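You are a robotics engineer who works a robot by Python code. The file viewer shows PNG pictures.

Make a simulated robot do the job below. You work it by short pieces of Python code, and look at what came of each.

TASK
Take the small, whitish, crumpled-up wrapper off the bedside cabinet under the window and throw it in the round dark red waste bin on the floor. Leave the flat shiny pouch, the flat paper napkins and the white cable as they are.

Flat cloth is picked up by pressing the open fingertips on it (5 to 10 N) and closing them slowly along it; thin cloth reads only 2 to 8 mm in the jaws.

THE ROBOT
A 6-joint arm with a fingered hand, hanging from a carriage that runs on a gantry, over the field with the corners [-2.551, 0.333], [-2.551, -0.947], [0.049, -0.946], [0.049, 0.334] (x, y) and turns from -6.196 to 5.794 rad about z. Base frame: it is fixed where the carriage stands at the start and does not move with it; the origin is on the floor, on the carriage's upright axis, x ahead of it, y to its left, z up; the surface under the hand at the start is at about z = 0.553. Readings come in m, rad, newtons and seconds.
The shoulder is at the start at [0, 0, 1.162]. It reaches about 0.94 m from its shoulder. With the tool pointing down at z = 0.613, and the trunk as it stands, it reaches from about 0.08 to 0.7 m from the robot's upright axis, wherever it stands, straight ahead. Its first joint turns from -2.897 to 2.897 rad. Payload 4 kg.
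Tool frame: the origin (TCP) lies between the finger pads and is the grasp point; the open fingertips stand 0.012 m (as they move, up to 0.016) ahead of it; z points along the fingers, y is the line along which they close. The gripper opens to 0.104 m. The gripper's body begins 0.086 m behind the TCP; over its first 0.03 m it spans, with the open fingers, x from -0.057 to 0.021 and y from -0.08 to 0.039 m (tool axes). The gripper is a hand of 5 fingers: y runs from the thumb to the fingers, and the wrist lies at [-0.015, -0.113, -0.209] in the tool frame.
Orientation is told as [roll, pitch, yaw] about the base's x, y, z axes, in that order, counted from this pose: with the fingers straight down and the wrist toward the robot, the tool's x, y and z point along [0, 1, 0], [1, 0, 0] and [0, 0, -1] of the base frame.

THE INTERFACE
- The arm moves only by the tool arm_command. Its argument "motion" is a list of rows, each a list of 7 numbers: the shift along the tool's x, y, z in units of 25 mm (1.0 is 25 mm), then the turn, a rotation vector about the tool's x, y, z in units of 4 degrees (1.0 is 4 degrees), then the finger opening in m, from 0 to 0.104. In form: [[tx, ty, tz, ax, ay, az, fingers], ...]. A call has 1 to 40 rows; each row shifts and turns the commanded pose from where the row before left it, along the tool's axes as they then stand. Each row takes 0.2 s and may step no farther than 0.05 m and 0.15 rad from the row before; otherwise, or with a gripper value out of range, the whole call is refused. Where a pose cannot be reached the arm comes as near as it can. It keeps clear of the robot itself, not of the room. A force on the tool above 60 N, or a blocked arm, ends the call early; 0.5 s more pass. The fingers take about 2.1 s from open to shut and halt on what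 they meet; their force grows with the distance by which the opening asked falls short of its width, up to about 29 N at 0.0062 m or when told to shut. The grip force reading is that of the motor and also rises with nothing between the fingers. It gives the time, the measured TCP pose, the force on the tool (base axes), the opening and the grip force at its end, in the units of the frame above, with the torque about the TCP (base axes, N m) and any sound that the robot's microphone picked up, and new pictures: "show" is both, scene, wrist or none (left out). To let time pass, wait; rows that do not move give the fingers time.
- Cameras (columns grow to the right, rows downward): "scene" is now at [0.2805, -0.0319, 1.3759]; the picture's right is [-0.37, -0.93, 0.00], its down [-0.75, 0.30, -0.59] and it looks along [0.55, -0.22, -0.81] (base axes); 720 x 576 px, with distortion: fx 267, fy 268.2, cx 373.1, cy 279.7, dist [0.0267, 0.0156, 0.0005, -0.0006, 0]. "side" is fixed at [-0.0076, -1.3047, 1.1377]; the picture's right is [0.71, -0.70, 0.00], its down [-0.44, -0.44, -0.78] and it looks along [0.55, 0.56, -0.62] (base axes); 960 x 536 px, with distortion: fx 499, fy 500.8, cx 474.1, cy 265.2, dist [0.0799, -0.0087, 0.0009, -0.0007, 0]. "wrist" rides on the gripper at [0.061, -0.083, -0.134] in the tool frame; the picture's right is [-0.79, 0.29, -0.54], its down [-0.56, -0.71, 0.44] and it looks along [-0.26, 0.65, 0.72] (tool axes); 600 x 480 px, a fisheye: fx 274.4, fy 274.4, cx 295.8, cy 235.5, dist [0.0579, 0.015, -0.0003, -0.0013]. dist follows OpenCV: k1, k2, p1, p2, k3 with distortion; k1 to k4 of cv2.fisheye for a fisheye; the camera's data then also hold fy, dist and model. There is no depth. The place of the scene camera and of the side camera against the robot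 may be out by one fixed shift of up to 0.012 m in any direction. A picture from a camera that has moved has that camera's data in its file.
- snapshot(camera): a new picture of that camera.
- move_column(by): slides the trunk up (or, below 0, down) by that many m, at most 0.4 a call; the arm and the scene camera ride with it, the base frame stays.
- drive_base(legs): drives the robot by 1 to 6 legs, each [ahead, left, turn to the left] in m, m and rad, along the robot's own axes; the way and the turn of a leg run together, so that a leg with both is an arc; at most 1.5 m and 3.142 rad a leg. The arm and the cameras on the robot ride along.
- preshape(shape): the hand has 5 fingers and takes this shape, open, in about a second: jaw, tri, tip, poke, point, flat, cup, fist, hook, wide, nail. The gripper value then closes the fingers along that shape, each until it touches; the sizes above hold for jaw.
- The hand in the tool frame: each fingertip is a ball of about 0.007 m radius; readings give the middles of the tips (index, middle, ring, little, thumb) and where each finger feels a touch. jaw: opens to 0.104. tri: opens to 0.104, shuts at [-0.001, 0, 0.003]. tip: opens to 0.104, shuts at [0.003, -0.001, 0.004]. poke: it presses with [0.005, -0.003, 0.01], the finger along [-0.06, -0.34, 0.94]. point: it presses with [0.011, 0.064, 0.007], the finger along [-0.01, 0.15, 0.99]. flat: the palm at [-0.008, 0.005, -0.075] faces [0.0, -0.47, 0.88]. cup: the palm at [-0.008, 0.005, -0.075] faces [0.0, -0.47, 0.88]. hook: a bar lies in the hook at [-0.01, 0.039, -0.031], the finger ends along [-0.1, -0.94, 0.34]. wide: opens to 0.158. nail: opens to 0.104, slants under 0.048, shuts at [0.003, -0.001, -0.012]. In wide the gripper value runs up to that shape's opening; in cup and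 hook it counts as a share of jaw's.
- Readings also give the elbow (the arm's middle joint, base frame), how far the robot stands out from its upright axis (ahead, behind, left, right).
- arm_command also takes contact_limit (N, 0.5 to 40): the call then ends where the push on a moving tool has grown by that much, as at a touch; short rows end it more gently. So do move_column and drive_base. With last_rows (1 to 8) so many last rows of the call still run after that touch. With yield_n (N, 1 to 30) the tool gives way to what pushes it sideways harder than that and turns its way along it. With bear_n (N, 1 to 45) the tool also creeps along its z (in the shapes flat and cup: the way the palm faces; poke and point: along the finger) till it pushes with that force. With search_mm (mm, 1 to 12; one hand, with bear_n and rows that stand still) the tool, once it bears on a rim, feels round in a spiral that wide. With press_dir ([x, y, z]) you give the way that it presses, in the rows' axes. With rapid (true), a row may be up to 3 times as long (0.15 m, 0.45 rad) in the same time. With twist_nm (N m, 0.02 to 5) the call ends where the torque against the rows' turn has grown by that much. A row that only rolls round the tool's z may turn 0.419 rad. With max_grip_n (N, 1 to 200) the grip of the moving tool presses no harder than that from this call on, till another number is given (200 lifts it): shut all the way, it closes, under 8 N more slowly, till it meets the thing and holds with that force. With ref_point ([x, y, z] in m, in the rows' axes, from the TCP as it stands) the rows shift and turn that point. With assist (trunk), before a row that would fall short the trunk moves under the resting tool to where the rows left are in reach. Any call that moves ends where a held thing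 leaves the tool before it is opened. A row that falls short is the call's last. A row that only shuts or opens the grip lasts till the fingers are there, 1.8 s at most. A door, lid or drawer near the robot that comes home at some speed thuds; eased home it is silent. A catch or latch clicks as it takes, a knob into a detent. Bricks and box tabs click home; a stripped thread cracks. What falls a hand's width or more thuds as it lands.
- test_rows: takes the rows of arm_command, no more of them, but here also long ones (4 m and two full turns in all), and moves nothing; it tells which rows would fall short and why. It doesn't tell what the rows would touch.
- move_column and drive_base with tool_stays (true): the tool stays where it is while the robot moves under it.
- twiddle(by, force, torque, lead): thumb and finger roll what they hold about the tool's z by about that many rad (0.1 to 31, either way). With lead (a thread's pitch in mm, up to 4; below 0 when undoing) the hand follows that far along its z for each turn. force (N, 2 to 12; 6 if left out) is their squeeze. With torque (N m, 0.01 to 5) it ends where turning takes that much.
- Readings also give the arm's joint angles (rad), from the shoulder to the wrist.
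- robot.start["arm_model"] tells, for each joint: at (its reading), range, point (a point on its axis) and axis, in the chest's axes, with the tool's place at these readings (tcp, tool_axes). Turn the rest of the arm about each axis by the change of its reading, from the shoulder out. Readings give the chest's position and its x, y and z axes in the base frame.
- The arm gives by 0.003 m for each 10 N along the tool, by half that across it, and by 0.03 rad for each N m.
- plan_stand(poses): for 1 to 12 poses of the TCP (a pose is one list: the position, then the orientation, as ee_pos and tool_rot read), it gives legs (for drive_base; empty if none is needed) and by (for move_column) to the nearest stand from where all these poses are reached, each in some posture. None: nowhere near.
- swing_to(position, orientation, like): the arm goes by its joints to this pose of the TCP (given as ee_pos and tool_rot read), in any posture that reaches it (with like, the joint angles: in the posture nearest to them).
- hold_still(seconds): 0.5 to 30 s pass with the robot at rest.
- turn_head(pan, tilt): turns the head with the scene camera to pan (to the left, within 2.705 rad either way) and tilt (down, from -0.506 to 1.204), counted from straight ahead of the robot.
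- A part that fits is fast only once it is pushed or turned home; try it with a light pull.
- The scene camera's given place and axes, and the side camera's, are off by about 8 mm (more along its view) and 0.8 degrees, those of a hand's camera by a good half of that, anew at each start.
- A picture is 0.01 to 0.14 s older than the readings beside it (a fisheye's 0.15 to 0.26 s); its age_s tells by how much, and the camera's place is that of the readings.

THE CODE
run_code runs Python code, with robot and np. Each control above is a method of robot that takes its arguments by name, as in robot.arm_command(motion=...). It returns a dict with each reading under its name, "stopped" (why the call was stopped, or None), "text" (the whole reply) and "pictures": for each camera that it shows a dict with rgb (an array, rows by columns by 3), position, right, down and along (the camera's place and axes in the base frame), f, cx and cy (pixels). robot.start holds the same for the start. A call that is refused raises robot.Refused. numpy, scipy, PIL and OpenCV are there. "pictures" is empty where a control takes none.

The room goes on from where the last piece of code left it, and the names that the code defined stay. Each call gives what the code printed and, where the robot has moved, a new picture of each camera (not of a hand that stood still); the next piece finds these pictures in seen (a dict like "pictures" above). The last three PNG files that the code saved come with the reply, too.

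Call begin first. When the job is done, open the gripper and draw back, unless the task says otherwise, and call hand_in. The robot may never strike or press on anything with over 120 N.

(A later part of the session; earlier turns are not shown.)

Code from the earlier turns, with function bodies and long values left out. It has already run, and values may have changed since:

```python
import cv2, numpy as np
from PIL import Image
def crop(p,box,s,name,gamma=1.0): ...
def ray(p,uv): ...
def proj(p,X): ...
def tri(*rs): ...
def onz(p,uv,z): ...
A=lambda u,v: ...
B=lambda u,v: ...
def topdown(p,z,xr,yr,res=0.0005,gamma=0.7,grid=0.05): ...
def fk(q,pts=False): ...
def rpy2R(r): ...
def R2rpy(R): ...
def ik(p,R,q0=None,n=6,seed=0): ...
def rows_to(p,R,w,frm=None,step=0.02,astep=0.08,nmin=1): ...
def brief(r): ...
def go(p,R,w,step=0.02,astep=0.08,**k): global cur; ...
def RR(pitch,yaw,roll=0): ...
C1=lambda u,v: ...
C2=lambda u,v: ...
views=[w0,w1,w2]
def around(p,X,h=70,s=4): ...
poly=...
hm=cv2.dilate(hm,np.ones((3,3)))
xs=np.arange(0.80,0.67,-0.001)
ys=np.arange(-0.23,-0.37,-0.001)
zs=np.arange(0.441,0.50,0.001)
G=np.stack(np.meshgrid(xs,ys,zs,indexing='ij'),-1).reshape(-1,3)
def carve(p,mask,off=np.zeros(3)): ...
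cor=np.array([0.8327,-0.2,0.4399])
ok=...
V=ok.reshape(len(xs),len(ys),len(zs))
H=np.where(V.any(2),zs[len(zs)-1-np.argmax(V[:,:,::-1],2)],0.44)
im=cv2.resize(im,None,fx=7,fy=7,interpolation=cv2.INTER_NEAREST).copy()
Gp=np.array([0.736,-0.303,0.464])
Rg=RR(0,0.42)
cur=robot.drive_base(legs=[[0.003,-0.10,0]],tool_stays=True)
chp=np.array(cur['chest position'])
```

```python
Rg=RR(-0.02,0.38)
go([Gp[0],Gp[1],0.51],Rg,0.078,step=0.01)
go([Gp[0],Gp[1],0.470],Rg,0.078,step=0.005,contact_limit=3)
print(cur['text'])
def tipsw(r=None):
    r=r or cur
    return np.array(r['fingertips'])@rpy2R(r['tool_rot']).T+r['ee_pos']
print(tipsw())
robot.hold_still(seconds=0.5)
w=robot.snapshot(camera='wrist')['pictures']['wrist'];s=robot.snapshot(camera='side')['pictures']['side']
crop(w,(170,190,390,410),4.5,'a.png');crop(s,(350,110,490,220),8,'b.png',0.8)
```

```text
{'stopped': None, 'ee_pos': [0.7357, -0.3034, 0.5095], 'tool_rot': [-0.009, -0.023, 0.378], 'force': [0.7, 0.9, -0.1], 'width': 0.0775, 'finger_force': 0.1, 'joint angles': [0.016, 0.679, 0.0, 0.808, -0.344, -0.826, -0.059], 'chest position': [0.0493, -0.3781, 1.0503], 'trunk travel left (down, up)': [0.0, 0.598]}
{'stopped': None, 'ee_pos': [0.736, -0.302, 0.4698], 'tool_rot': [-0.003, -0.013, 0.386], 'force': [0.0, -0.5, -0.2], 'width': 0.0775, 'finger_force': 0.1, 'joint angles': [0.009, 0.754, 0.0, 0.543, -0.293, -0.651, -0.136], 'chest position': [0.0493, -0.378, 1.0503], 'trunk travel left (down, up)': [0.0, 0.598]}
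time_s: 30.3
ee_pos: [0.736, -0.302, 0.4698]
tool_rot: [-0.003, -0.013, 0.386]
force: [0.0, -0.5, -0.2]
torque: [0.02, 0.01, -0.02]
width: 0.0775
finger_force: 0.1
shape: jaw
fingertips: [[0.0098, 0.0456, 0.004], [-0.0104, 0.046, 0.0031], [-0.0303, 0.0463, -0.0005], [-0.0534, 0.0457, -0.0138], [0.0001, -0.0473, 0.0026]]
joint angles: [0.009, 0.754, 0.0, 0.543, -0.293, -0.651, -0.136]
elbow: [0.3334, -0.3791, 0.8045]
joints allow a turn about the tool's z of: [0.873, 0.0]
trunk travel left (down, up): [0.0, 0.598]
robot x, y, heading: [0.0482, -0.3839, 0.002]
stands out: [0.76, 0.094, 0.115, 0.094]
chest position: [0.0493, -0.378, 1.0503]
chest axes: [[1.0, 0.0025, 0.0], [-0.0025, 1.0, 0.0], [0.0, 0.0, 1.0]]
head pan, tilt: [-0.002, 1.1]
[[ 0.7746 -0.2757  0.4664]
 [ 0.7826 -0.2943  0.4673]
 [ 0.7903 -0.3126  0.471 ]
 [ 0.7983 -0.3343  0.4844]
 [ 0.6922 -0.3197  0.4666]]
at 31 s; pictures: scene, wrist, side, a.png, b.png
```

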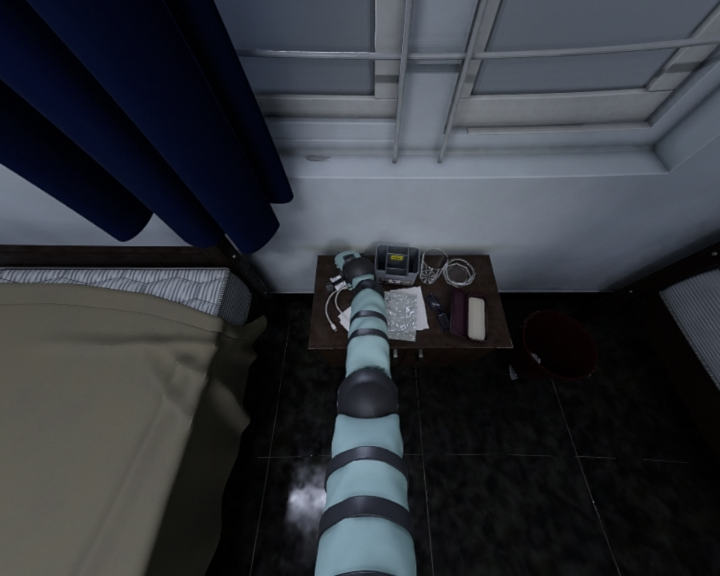

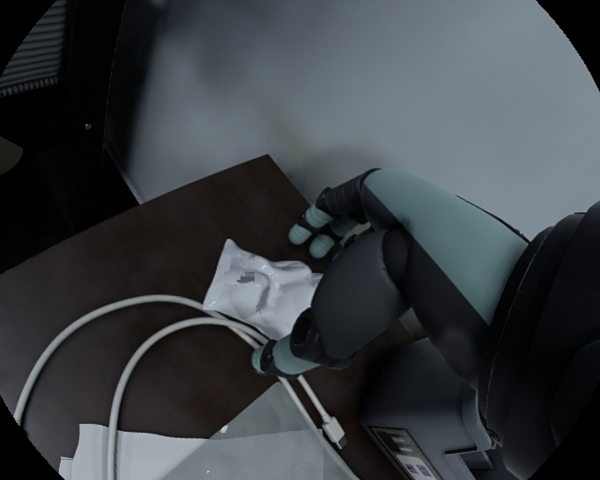

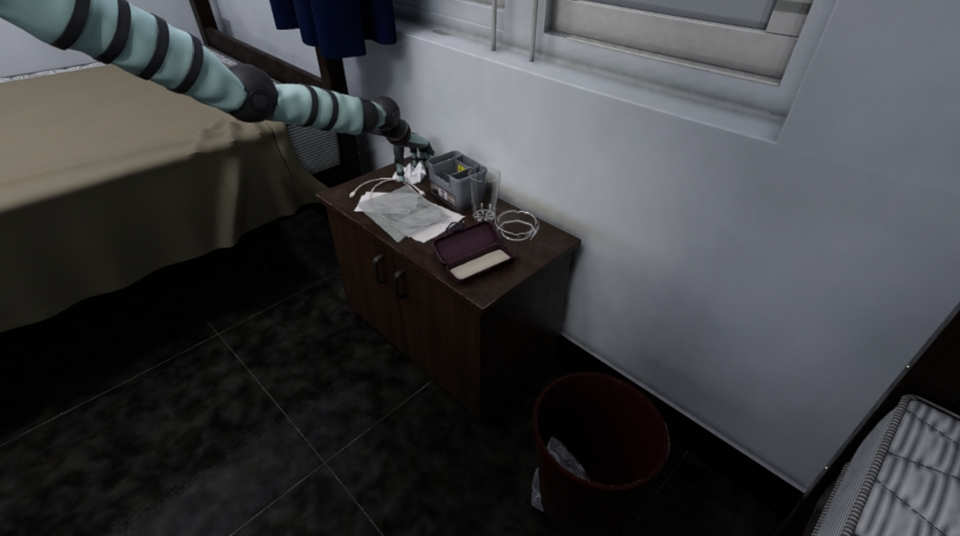

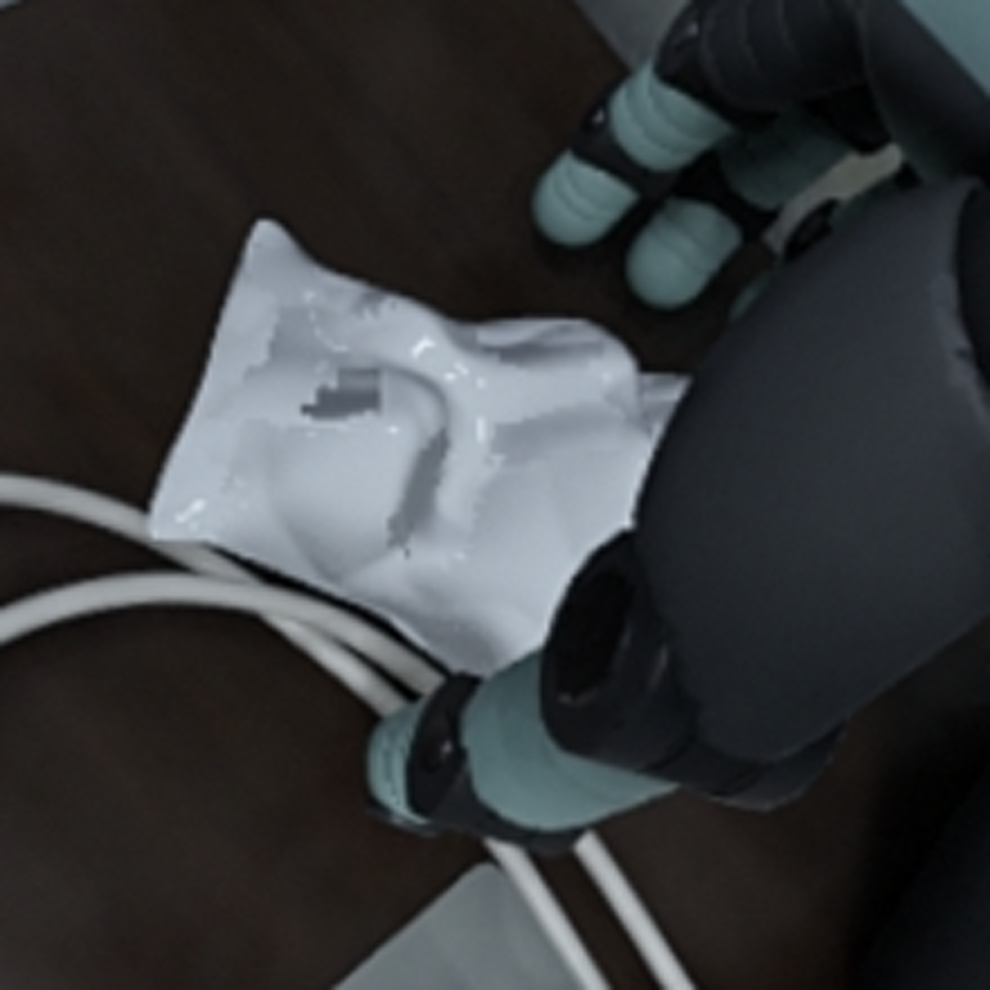

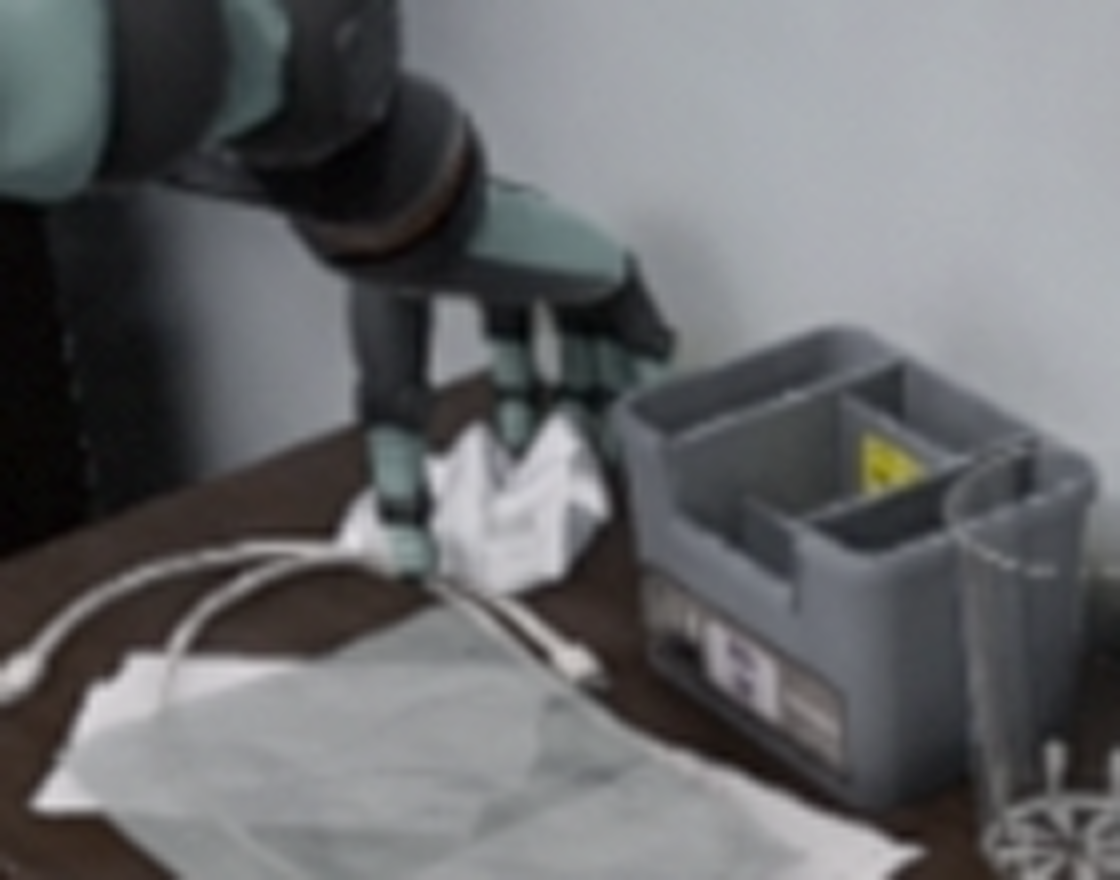

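```python
wb=w;sb=s
go([Gp[0],Gp[1]+0.001,0.463],Rg,0.078,step=0.003,contact_limit=2.5)
print(tipsw())
cur=robot.arm_command(motion=[[0,0,0,0,0,0,0.066],[0,0,0,0,0,0,0.056],[0,0,0,0,0,0,0.0],[0,0,0,0,0,0,0.0],[0,0,0,0,0,0,0.0]],max_grip_n=6)
print(cur['text']);print(tipsw())
robot.hold_still(seconds=0.5)
w=robot.snapshot(camera='wrist')['pictures']['wrist'];s=robot.snapshot(camera='side')['pictures']['side']
crop(w,(170,190,390,410),4.5,'a.png');crop(s,(350,110,490,220),8,'b.png',0.8)
```

```text
{'stopped': None, 'ee_pos': [0.7358, -0.3018, 0.464], 'tool_rot': [-0.008, -0.021, 0.375], 'force': [-0.3, -0.2, -0.4], 'width': 0.0775, 'finger_force': 0.0, 'joint angles': [0.005, 0.766, 0.0, 0.492, -0.274, -0.607, -0.147], 'chest position': [0.0495, -0.3781, 1.0503], 'trunk travel left (down, up)': [0.0, 0.598]}
[[ 0.7747 -0.276   0.4609]
 [ 0.7825 -0.2946  0.4619]
 [ 0.79   -0.313   0.4657]
 [ 0.7976 -0.3348  0.4792]
 [ 0.6918 -0.319   0.4604]]
time_s: 34.4
ee_pos: [0.7355, -0.3018, 0.4639]
tool_rot: [-0.008, -0.021, 0.378]
force: [0.0, -0.1, 0.1]
mean force: [-0.22, 0.03, -0.26]
torque: [0.03, 0.02, 0.0]
width: 0.0273
finger_force: 0.2
shape: jaw
fingertips: [[0.0075, 0.0188, 0.0036], [-0.01, 0.0212, 0.0037], [-0.027, 0.0164, -0.0003], [-0.0471, 0.017, -0.0118], [0.0, -0.0233, 0.0027]]
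joint angles: [0.005, 0.766, 0.0, 0.492, -0.274, -0.607, -0.148]
elbow: [0.3363, -0.3773, 0.8048]
joints allow a turn about the tool's z of: [0.698, 0.0]
trunk travel left (down, up): [0.0, 0.598]
robot x, y, heading: [0.0482, -0.3839, 0.002]
stands out: [0.747, 0.094, 0.112, 0.094]
chest position: [0.0493, -0.3781, 1.0503]
chest axes: [[1.0, 0.0025, 0.0], [-0.0025, 1.0, 0.0], [0.0, 0.0, 1.0]]
head pan, tilt: [-0.002, 1.1]
[[ 0.7503 -0.2879  0.4606]
 [ 0.759  -0.3033  0.4607]
 [ 0.7607 -0.3208  0.4648]
 [ 0.7684 -0.3393  0.4764]
 [ 0.7139 -0.3104  0.4607]]
at 36 s; pictures: scene, wrist, side, a.png, b.png
```

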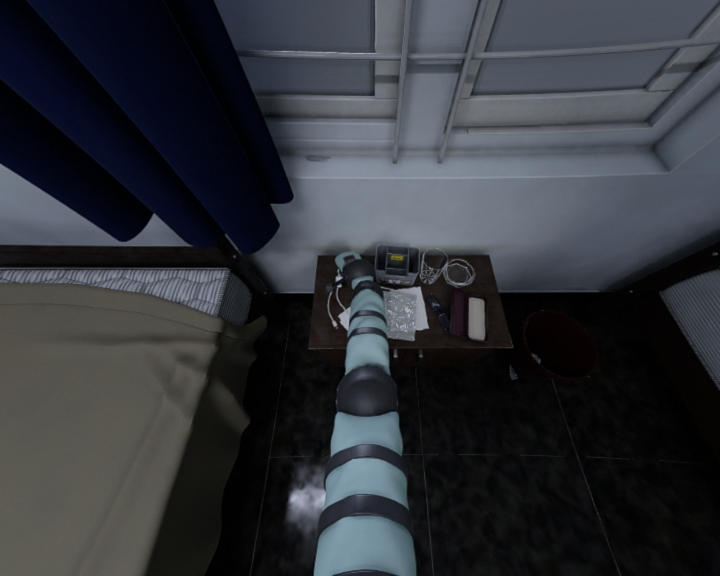

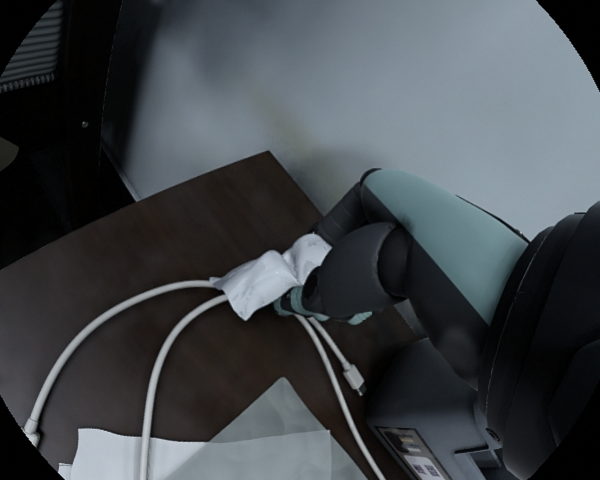

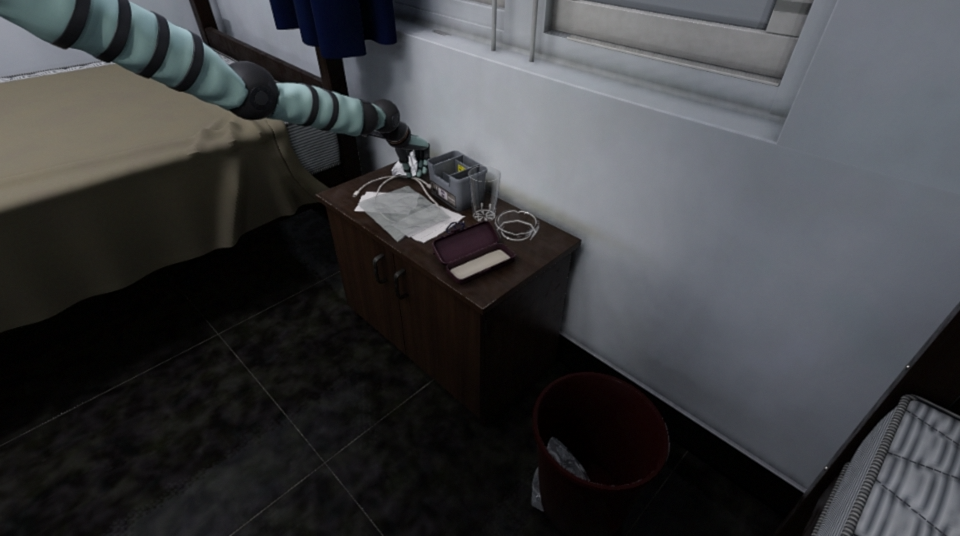

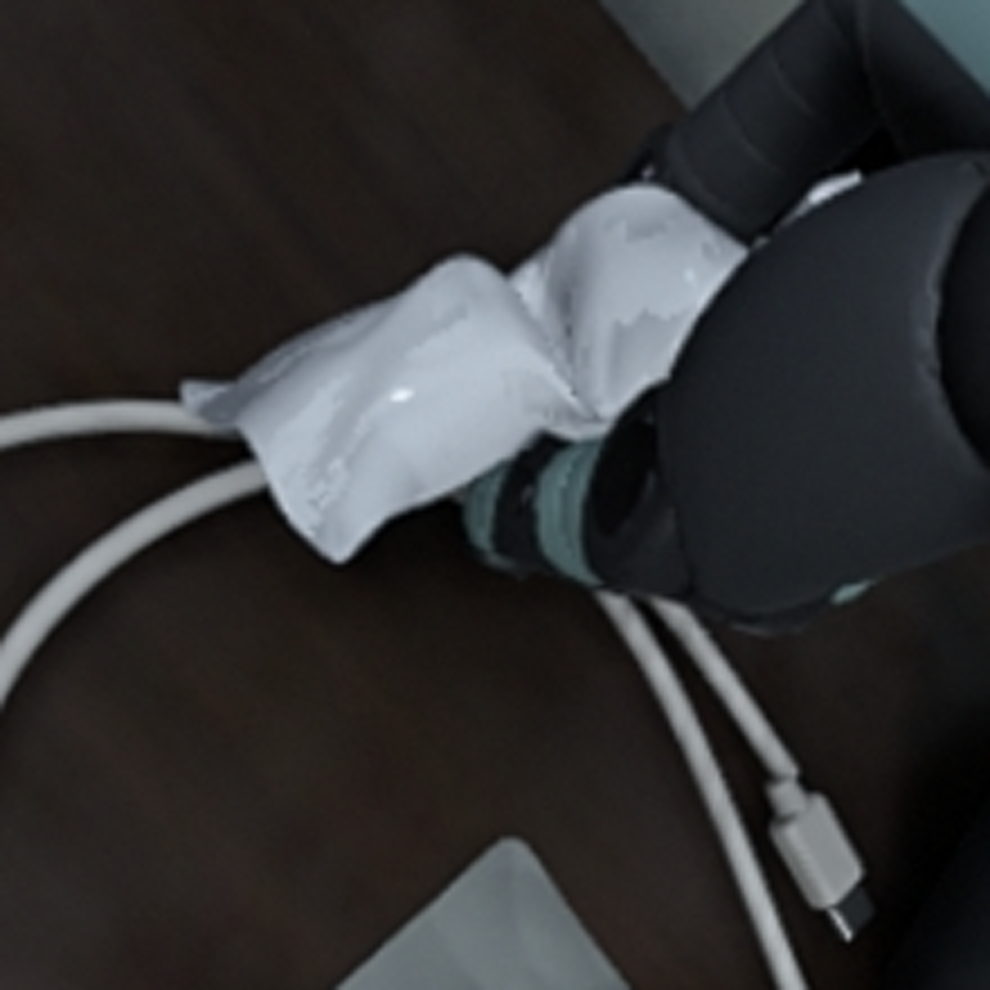

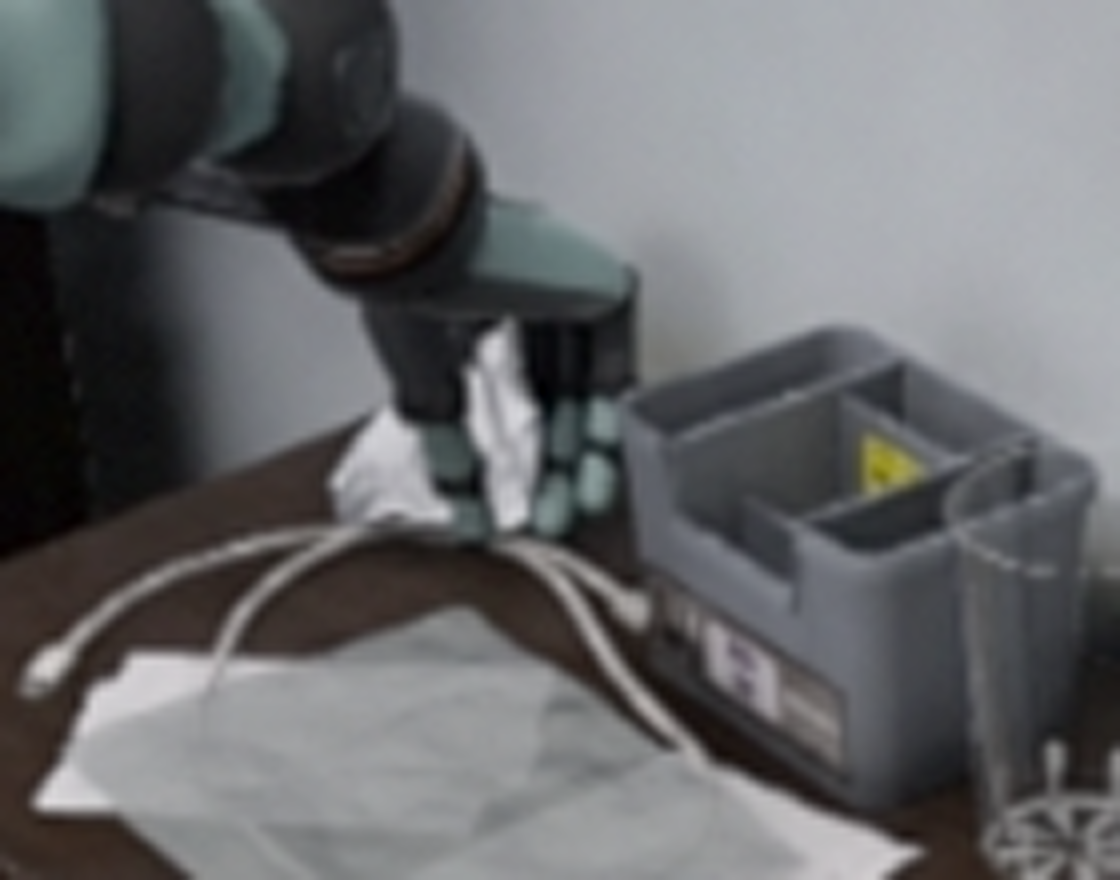

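```python
cur=robot.hold_still(seconds=0.5);print(cur['text']);print(tipsw())
wg=robot.snapshot(camera='wrist')['pictures']['wrist'];sg=robot.snapshot(camera='side')['pictures']['side']
Image.fromarray(np.hstack([topdown(p,0.445,(0.54,0.84),(-0.44,-0.18),res=0.0004,grid=0.02,gamma=0.8) for p in (wb,wg)])).save('c.png')
crop(wg,(230,250,380,400),7,'a.png',0.55)
crop(sg,(380,140,440,200),16,'b.png',0.6)
```

```text
time_s: 36.2
ee_pos: [0.7357, -0.3015, 0.4652]
tool_rot: [-0.008, -0.021, 0.378]
force: [-1.4, 0.3, 2.5]
mean force: [-1.12, -0.04, 2.9]
torque: [0.0, 0.02, -0.01]
width: 0.0001
finger_force: 6.0
shape: jaw
fingertips: [[0.0059, 0.005, 0.0051], [-0.0098, 0.004, 0.0056], [-0.026, -0.0009, 0.0004], [-0.0428, 0.0023, -0.0121], [-0.0004, -0.0068, 0.0053]]
joint angles: [0.005, 0.764, 0.0, 0.497, -0.276, -0.611, -0.147]
elbow: [0.3363, -0.3773, 0.8048]
trunk travel left (down, up): [0.0, 0.598]
robot x, y, heading: [0.0482, -0.3839, 0.002]
stands out: [0.733, 0.094, 0.112, 0.094]
chest position: [0.0492, -0.378, 1.0503]
chest axes: [[1.0, 0.0025, -0.0001], [-0.0025, 1.0, 0.0], [0.0001, 0.0, 1.0]]
head pan, tilt: [-0.002, 1.1]
[[ 0.7383 -0.2942  0.4602]
 [ 0.7432 -0.3091  0.4598]
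 [ 0.7445 -0.326   0.465 ]
 [ 0.7534 -0.3404  0.4777]
 [ 0.7296 -0.3044  0.4598]]
at 36 s; pictures: scene, wrist, side, c.png, a.png, b.png
```

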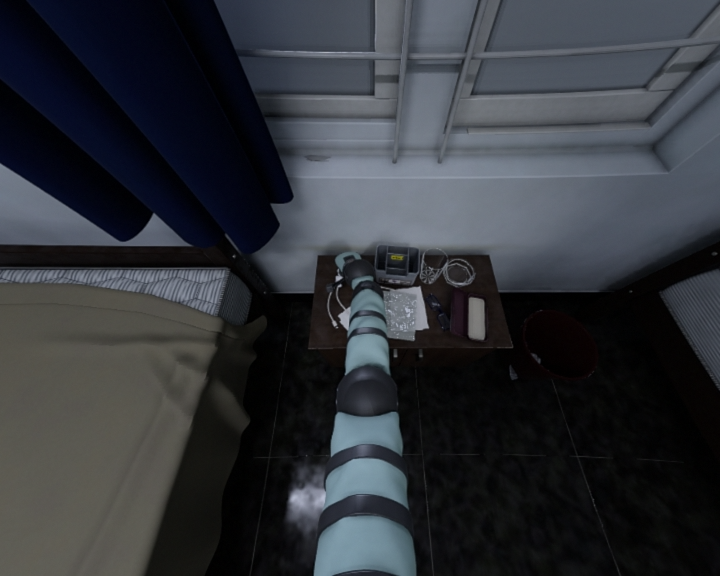

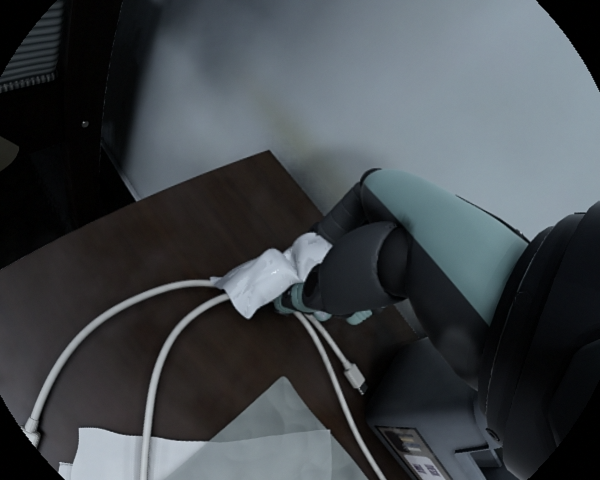

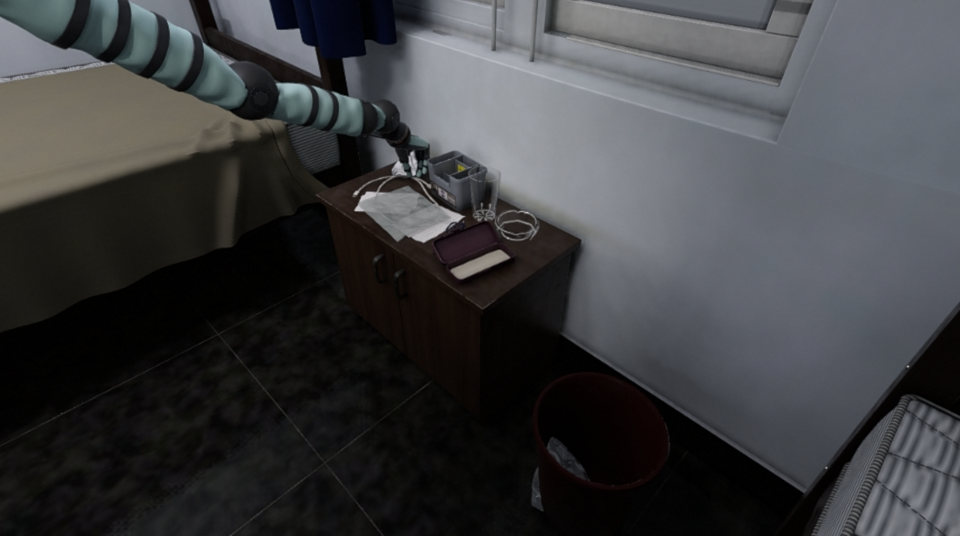

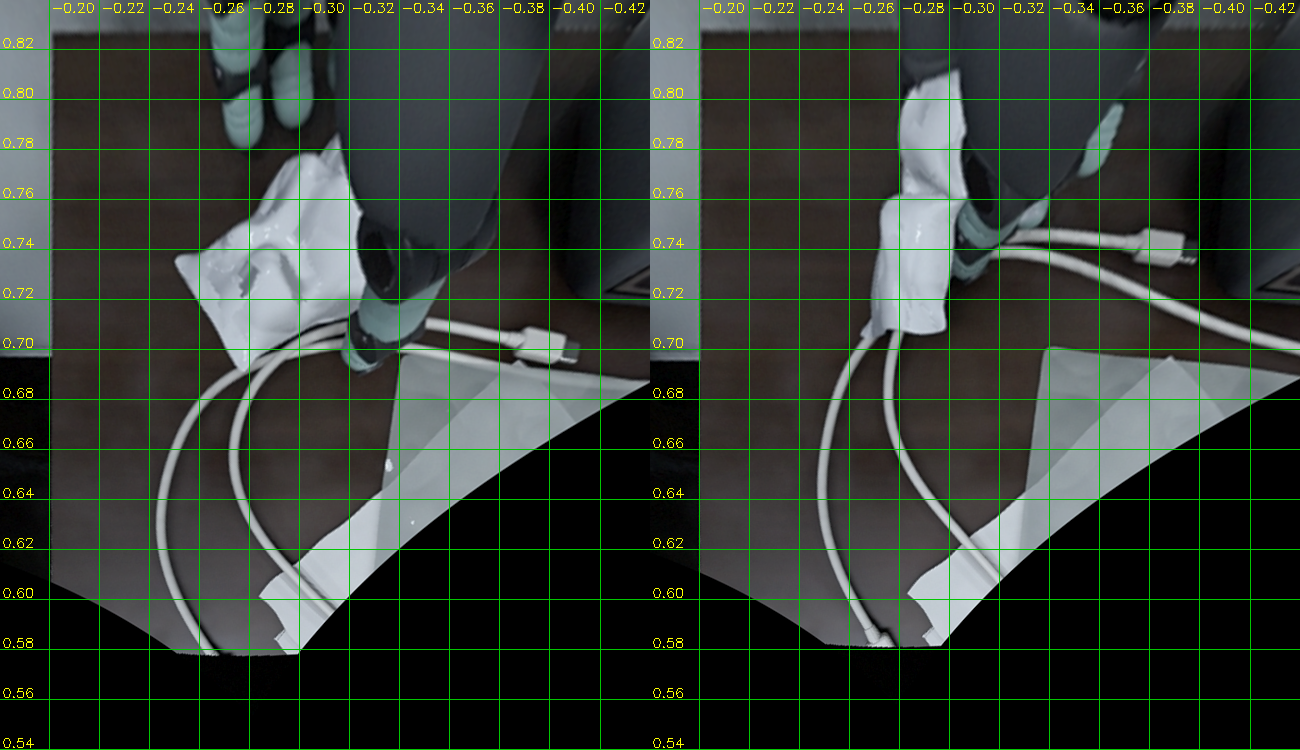

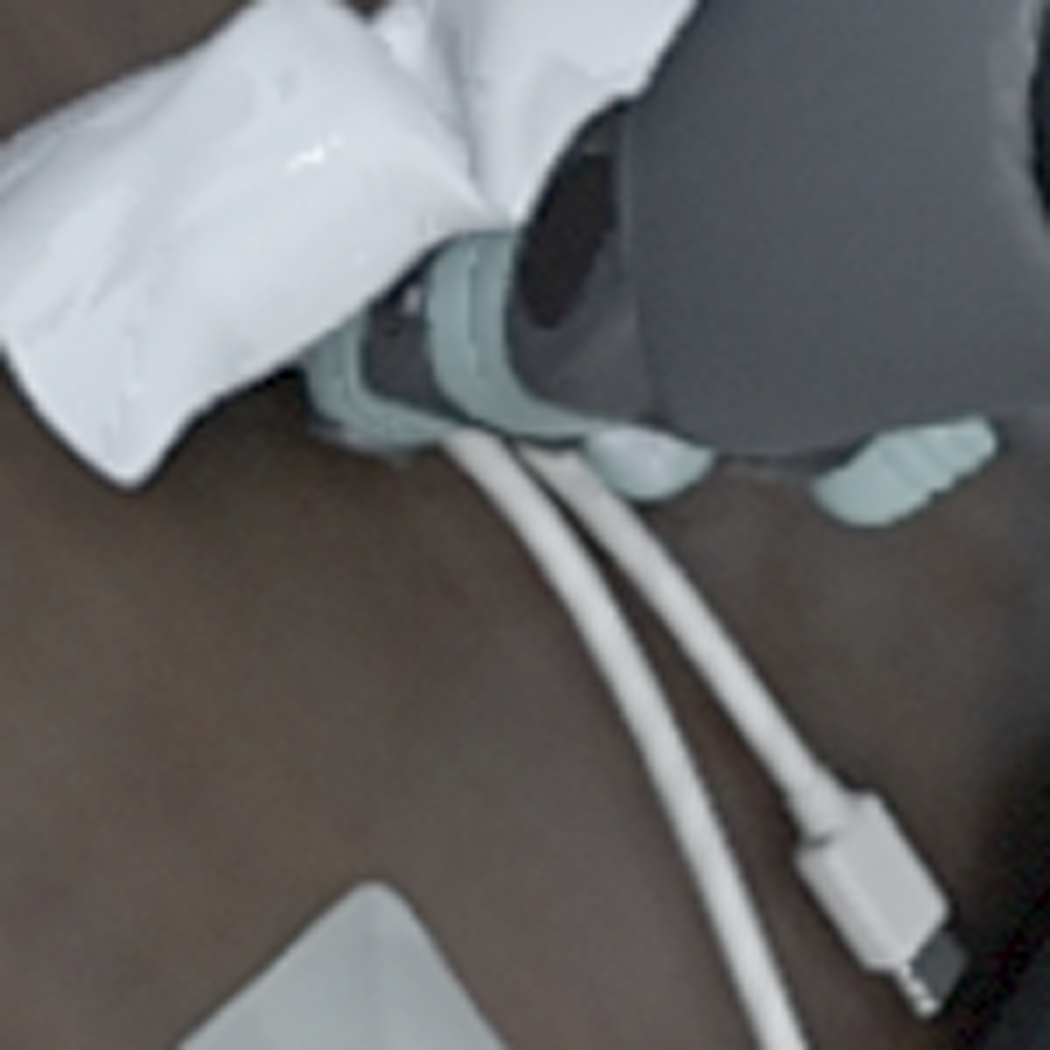

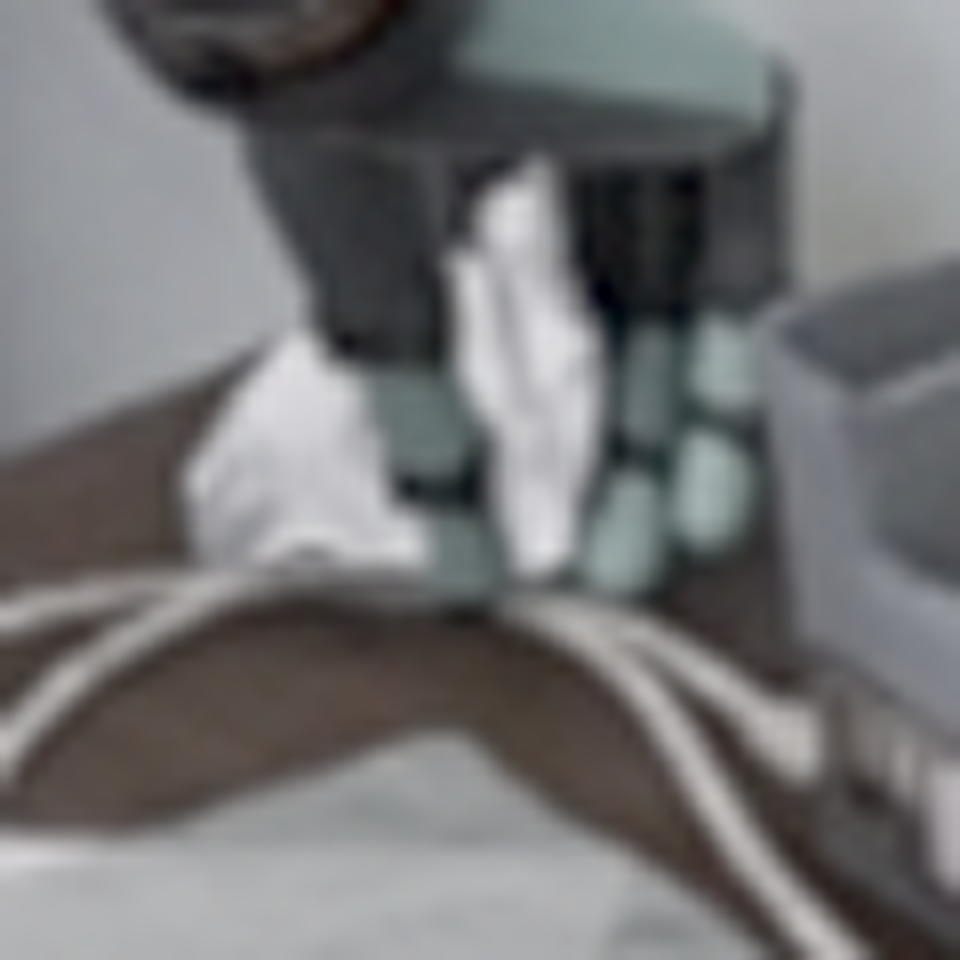

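```python
def look(tag=''):
    robot.hold_still(seconds=0.5)
    w=robot.snapshot(camera='wrist')['pictures']['wrist'];s=robot.snapshot(camera='side')['pictures']['side']
    Image.fromarray(np.hstack([topdown(p,0.445,(0.54,0.84),(-0.44,-0.18),res=0.0004,grid=0.02,gamma=0.8) for p in (wb,w)])).save('c.png')
    crop(s,(340,120,480,230),8,'b.png',0.7)
    return w,s
cur=robot.arm_command(motion=[[0,-0.08,0,0,0,0,0.0]]*8,contact_limit=6);brief(cur);print(tipsw())
w,s=look()
```

```text
{'stopped': None, 'ee_pos': [0.7221, -0.3082, 0.4645], 'tool_rot': [-0.008, -0.022, 0.378], 'force': [0.8, 0.3, 2.7], 'width': 0.0001, 'finger_force': 6.1, 'joint angles': [0.017, 0.672, 0.0, 0.672, -0.304, -0.691, -0.12], 'chest position': [0.0499, -0.3779, 1.0503], 'trunk travel left (down, up)': [0.0, 0.598]}
[[ 0.7247 -0.3009  0.4595]
 [ 0.7296 -0.3158  0.4591]
 [ 0.7309 -0.3327  0.4643]
 [ 0.7397 -0.3471  0.477 ]
 [ 0.7169 -0.3108  0.4603]]
at 39 s; pictures: scene, wrist, side, c.png, b.png
```

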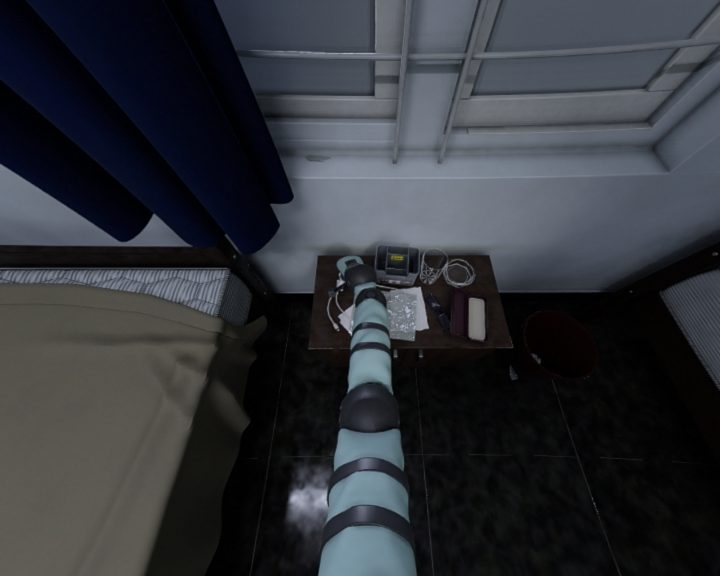

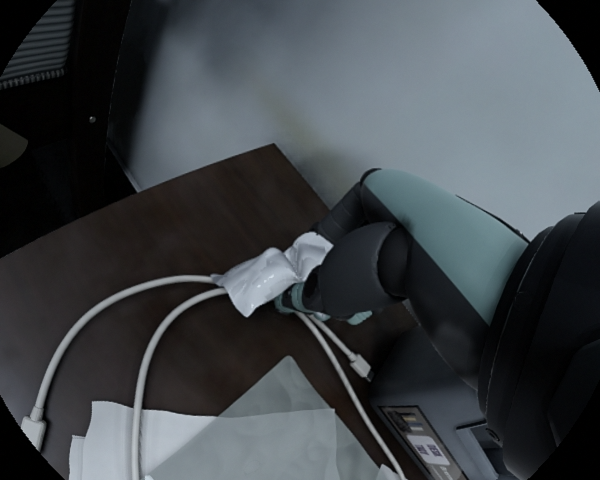

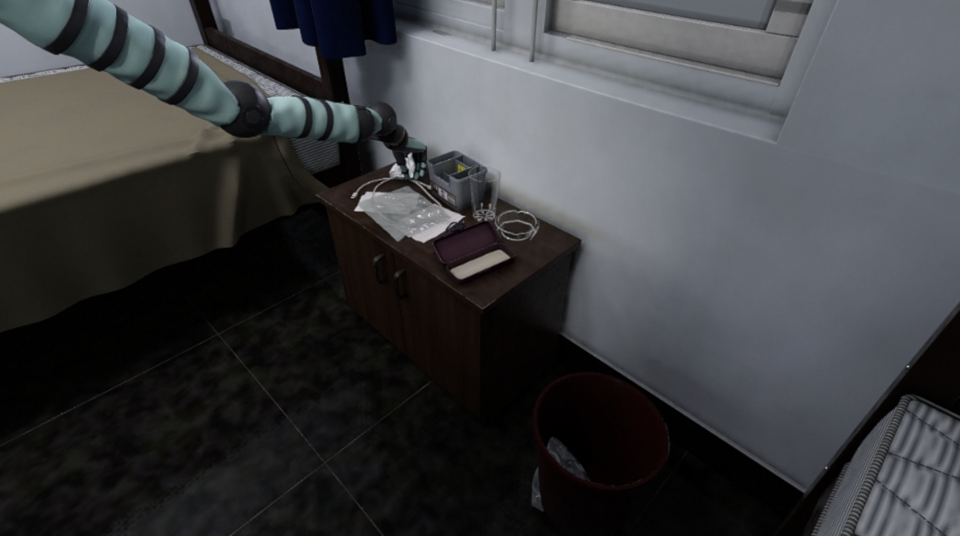

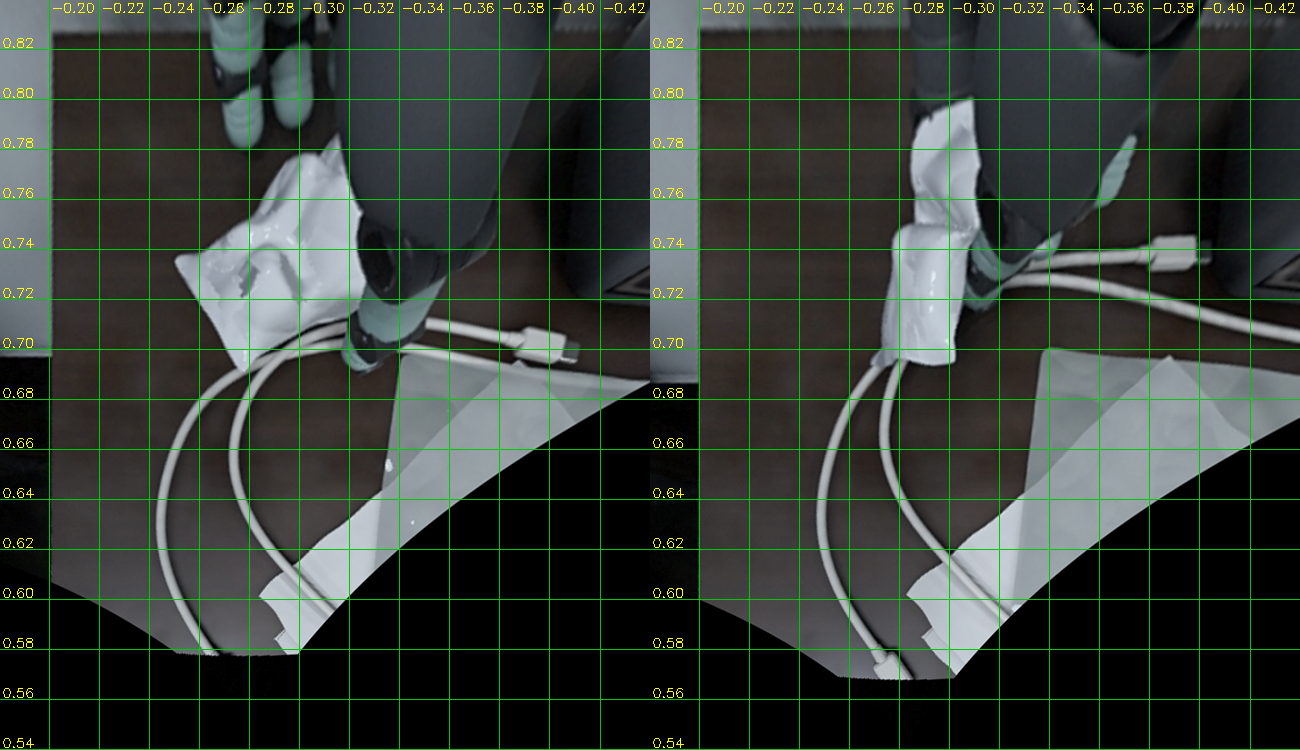

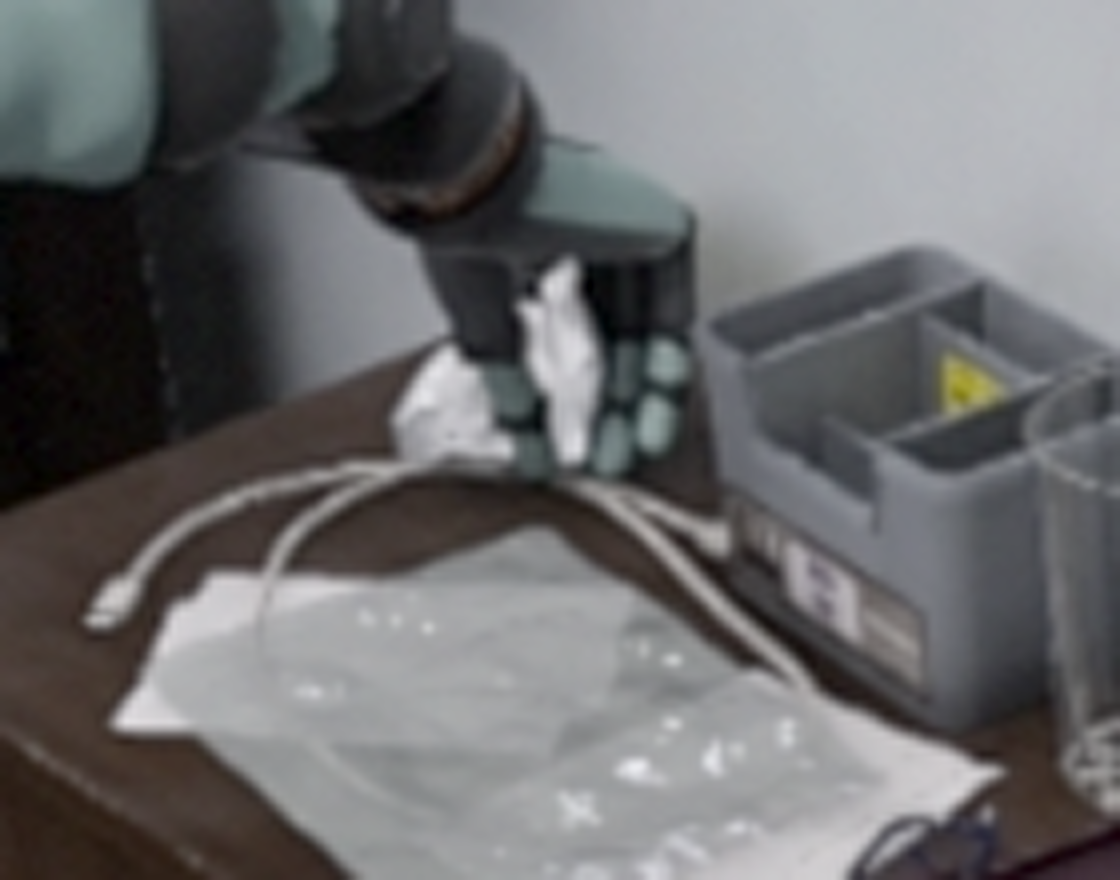

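```python
cur=robot.arm_command(motion=[[0.0295,-0.0744,-0.002,0,0,0,0.0]]*9,contact_limit=6);brief(cur);print(tipsw())
w,s=look()
```

```text
{'stopped': None, 'ee_pos': [0.7027, -0.3072, 0.465], 'tool_rot': [-0.006, -0.019, 0.374], 'force': [0.4, 0.4, 0.1], 'width': 0.0001, 'finger_force': 5.9, 'joint angles': [0.023, 0.581, 0.0, 0.838, -0.328, -0.763, -0.091], 'chest position': [0.0493, -0.378, 1.0503], 'trunk travel left (down, up)': [0.0, 0.598]}
[[ 0.7053 -0.2999  0.46  ]
 [ 0.7101 -0.3149  0.4595]
 [ 0.7114 -0.3317  0.4647]
 [ 0.7202 -0.3462  0.4774]
 [ 0.6975 -0.3098  0.4608]]
at 41 s; pictures: scene, wrist, side, c.png, b.png
```

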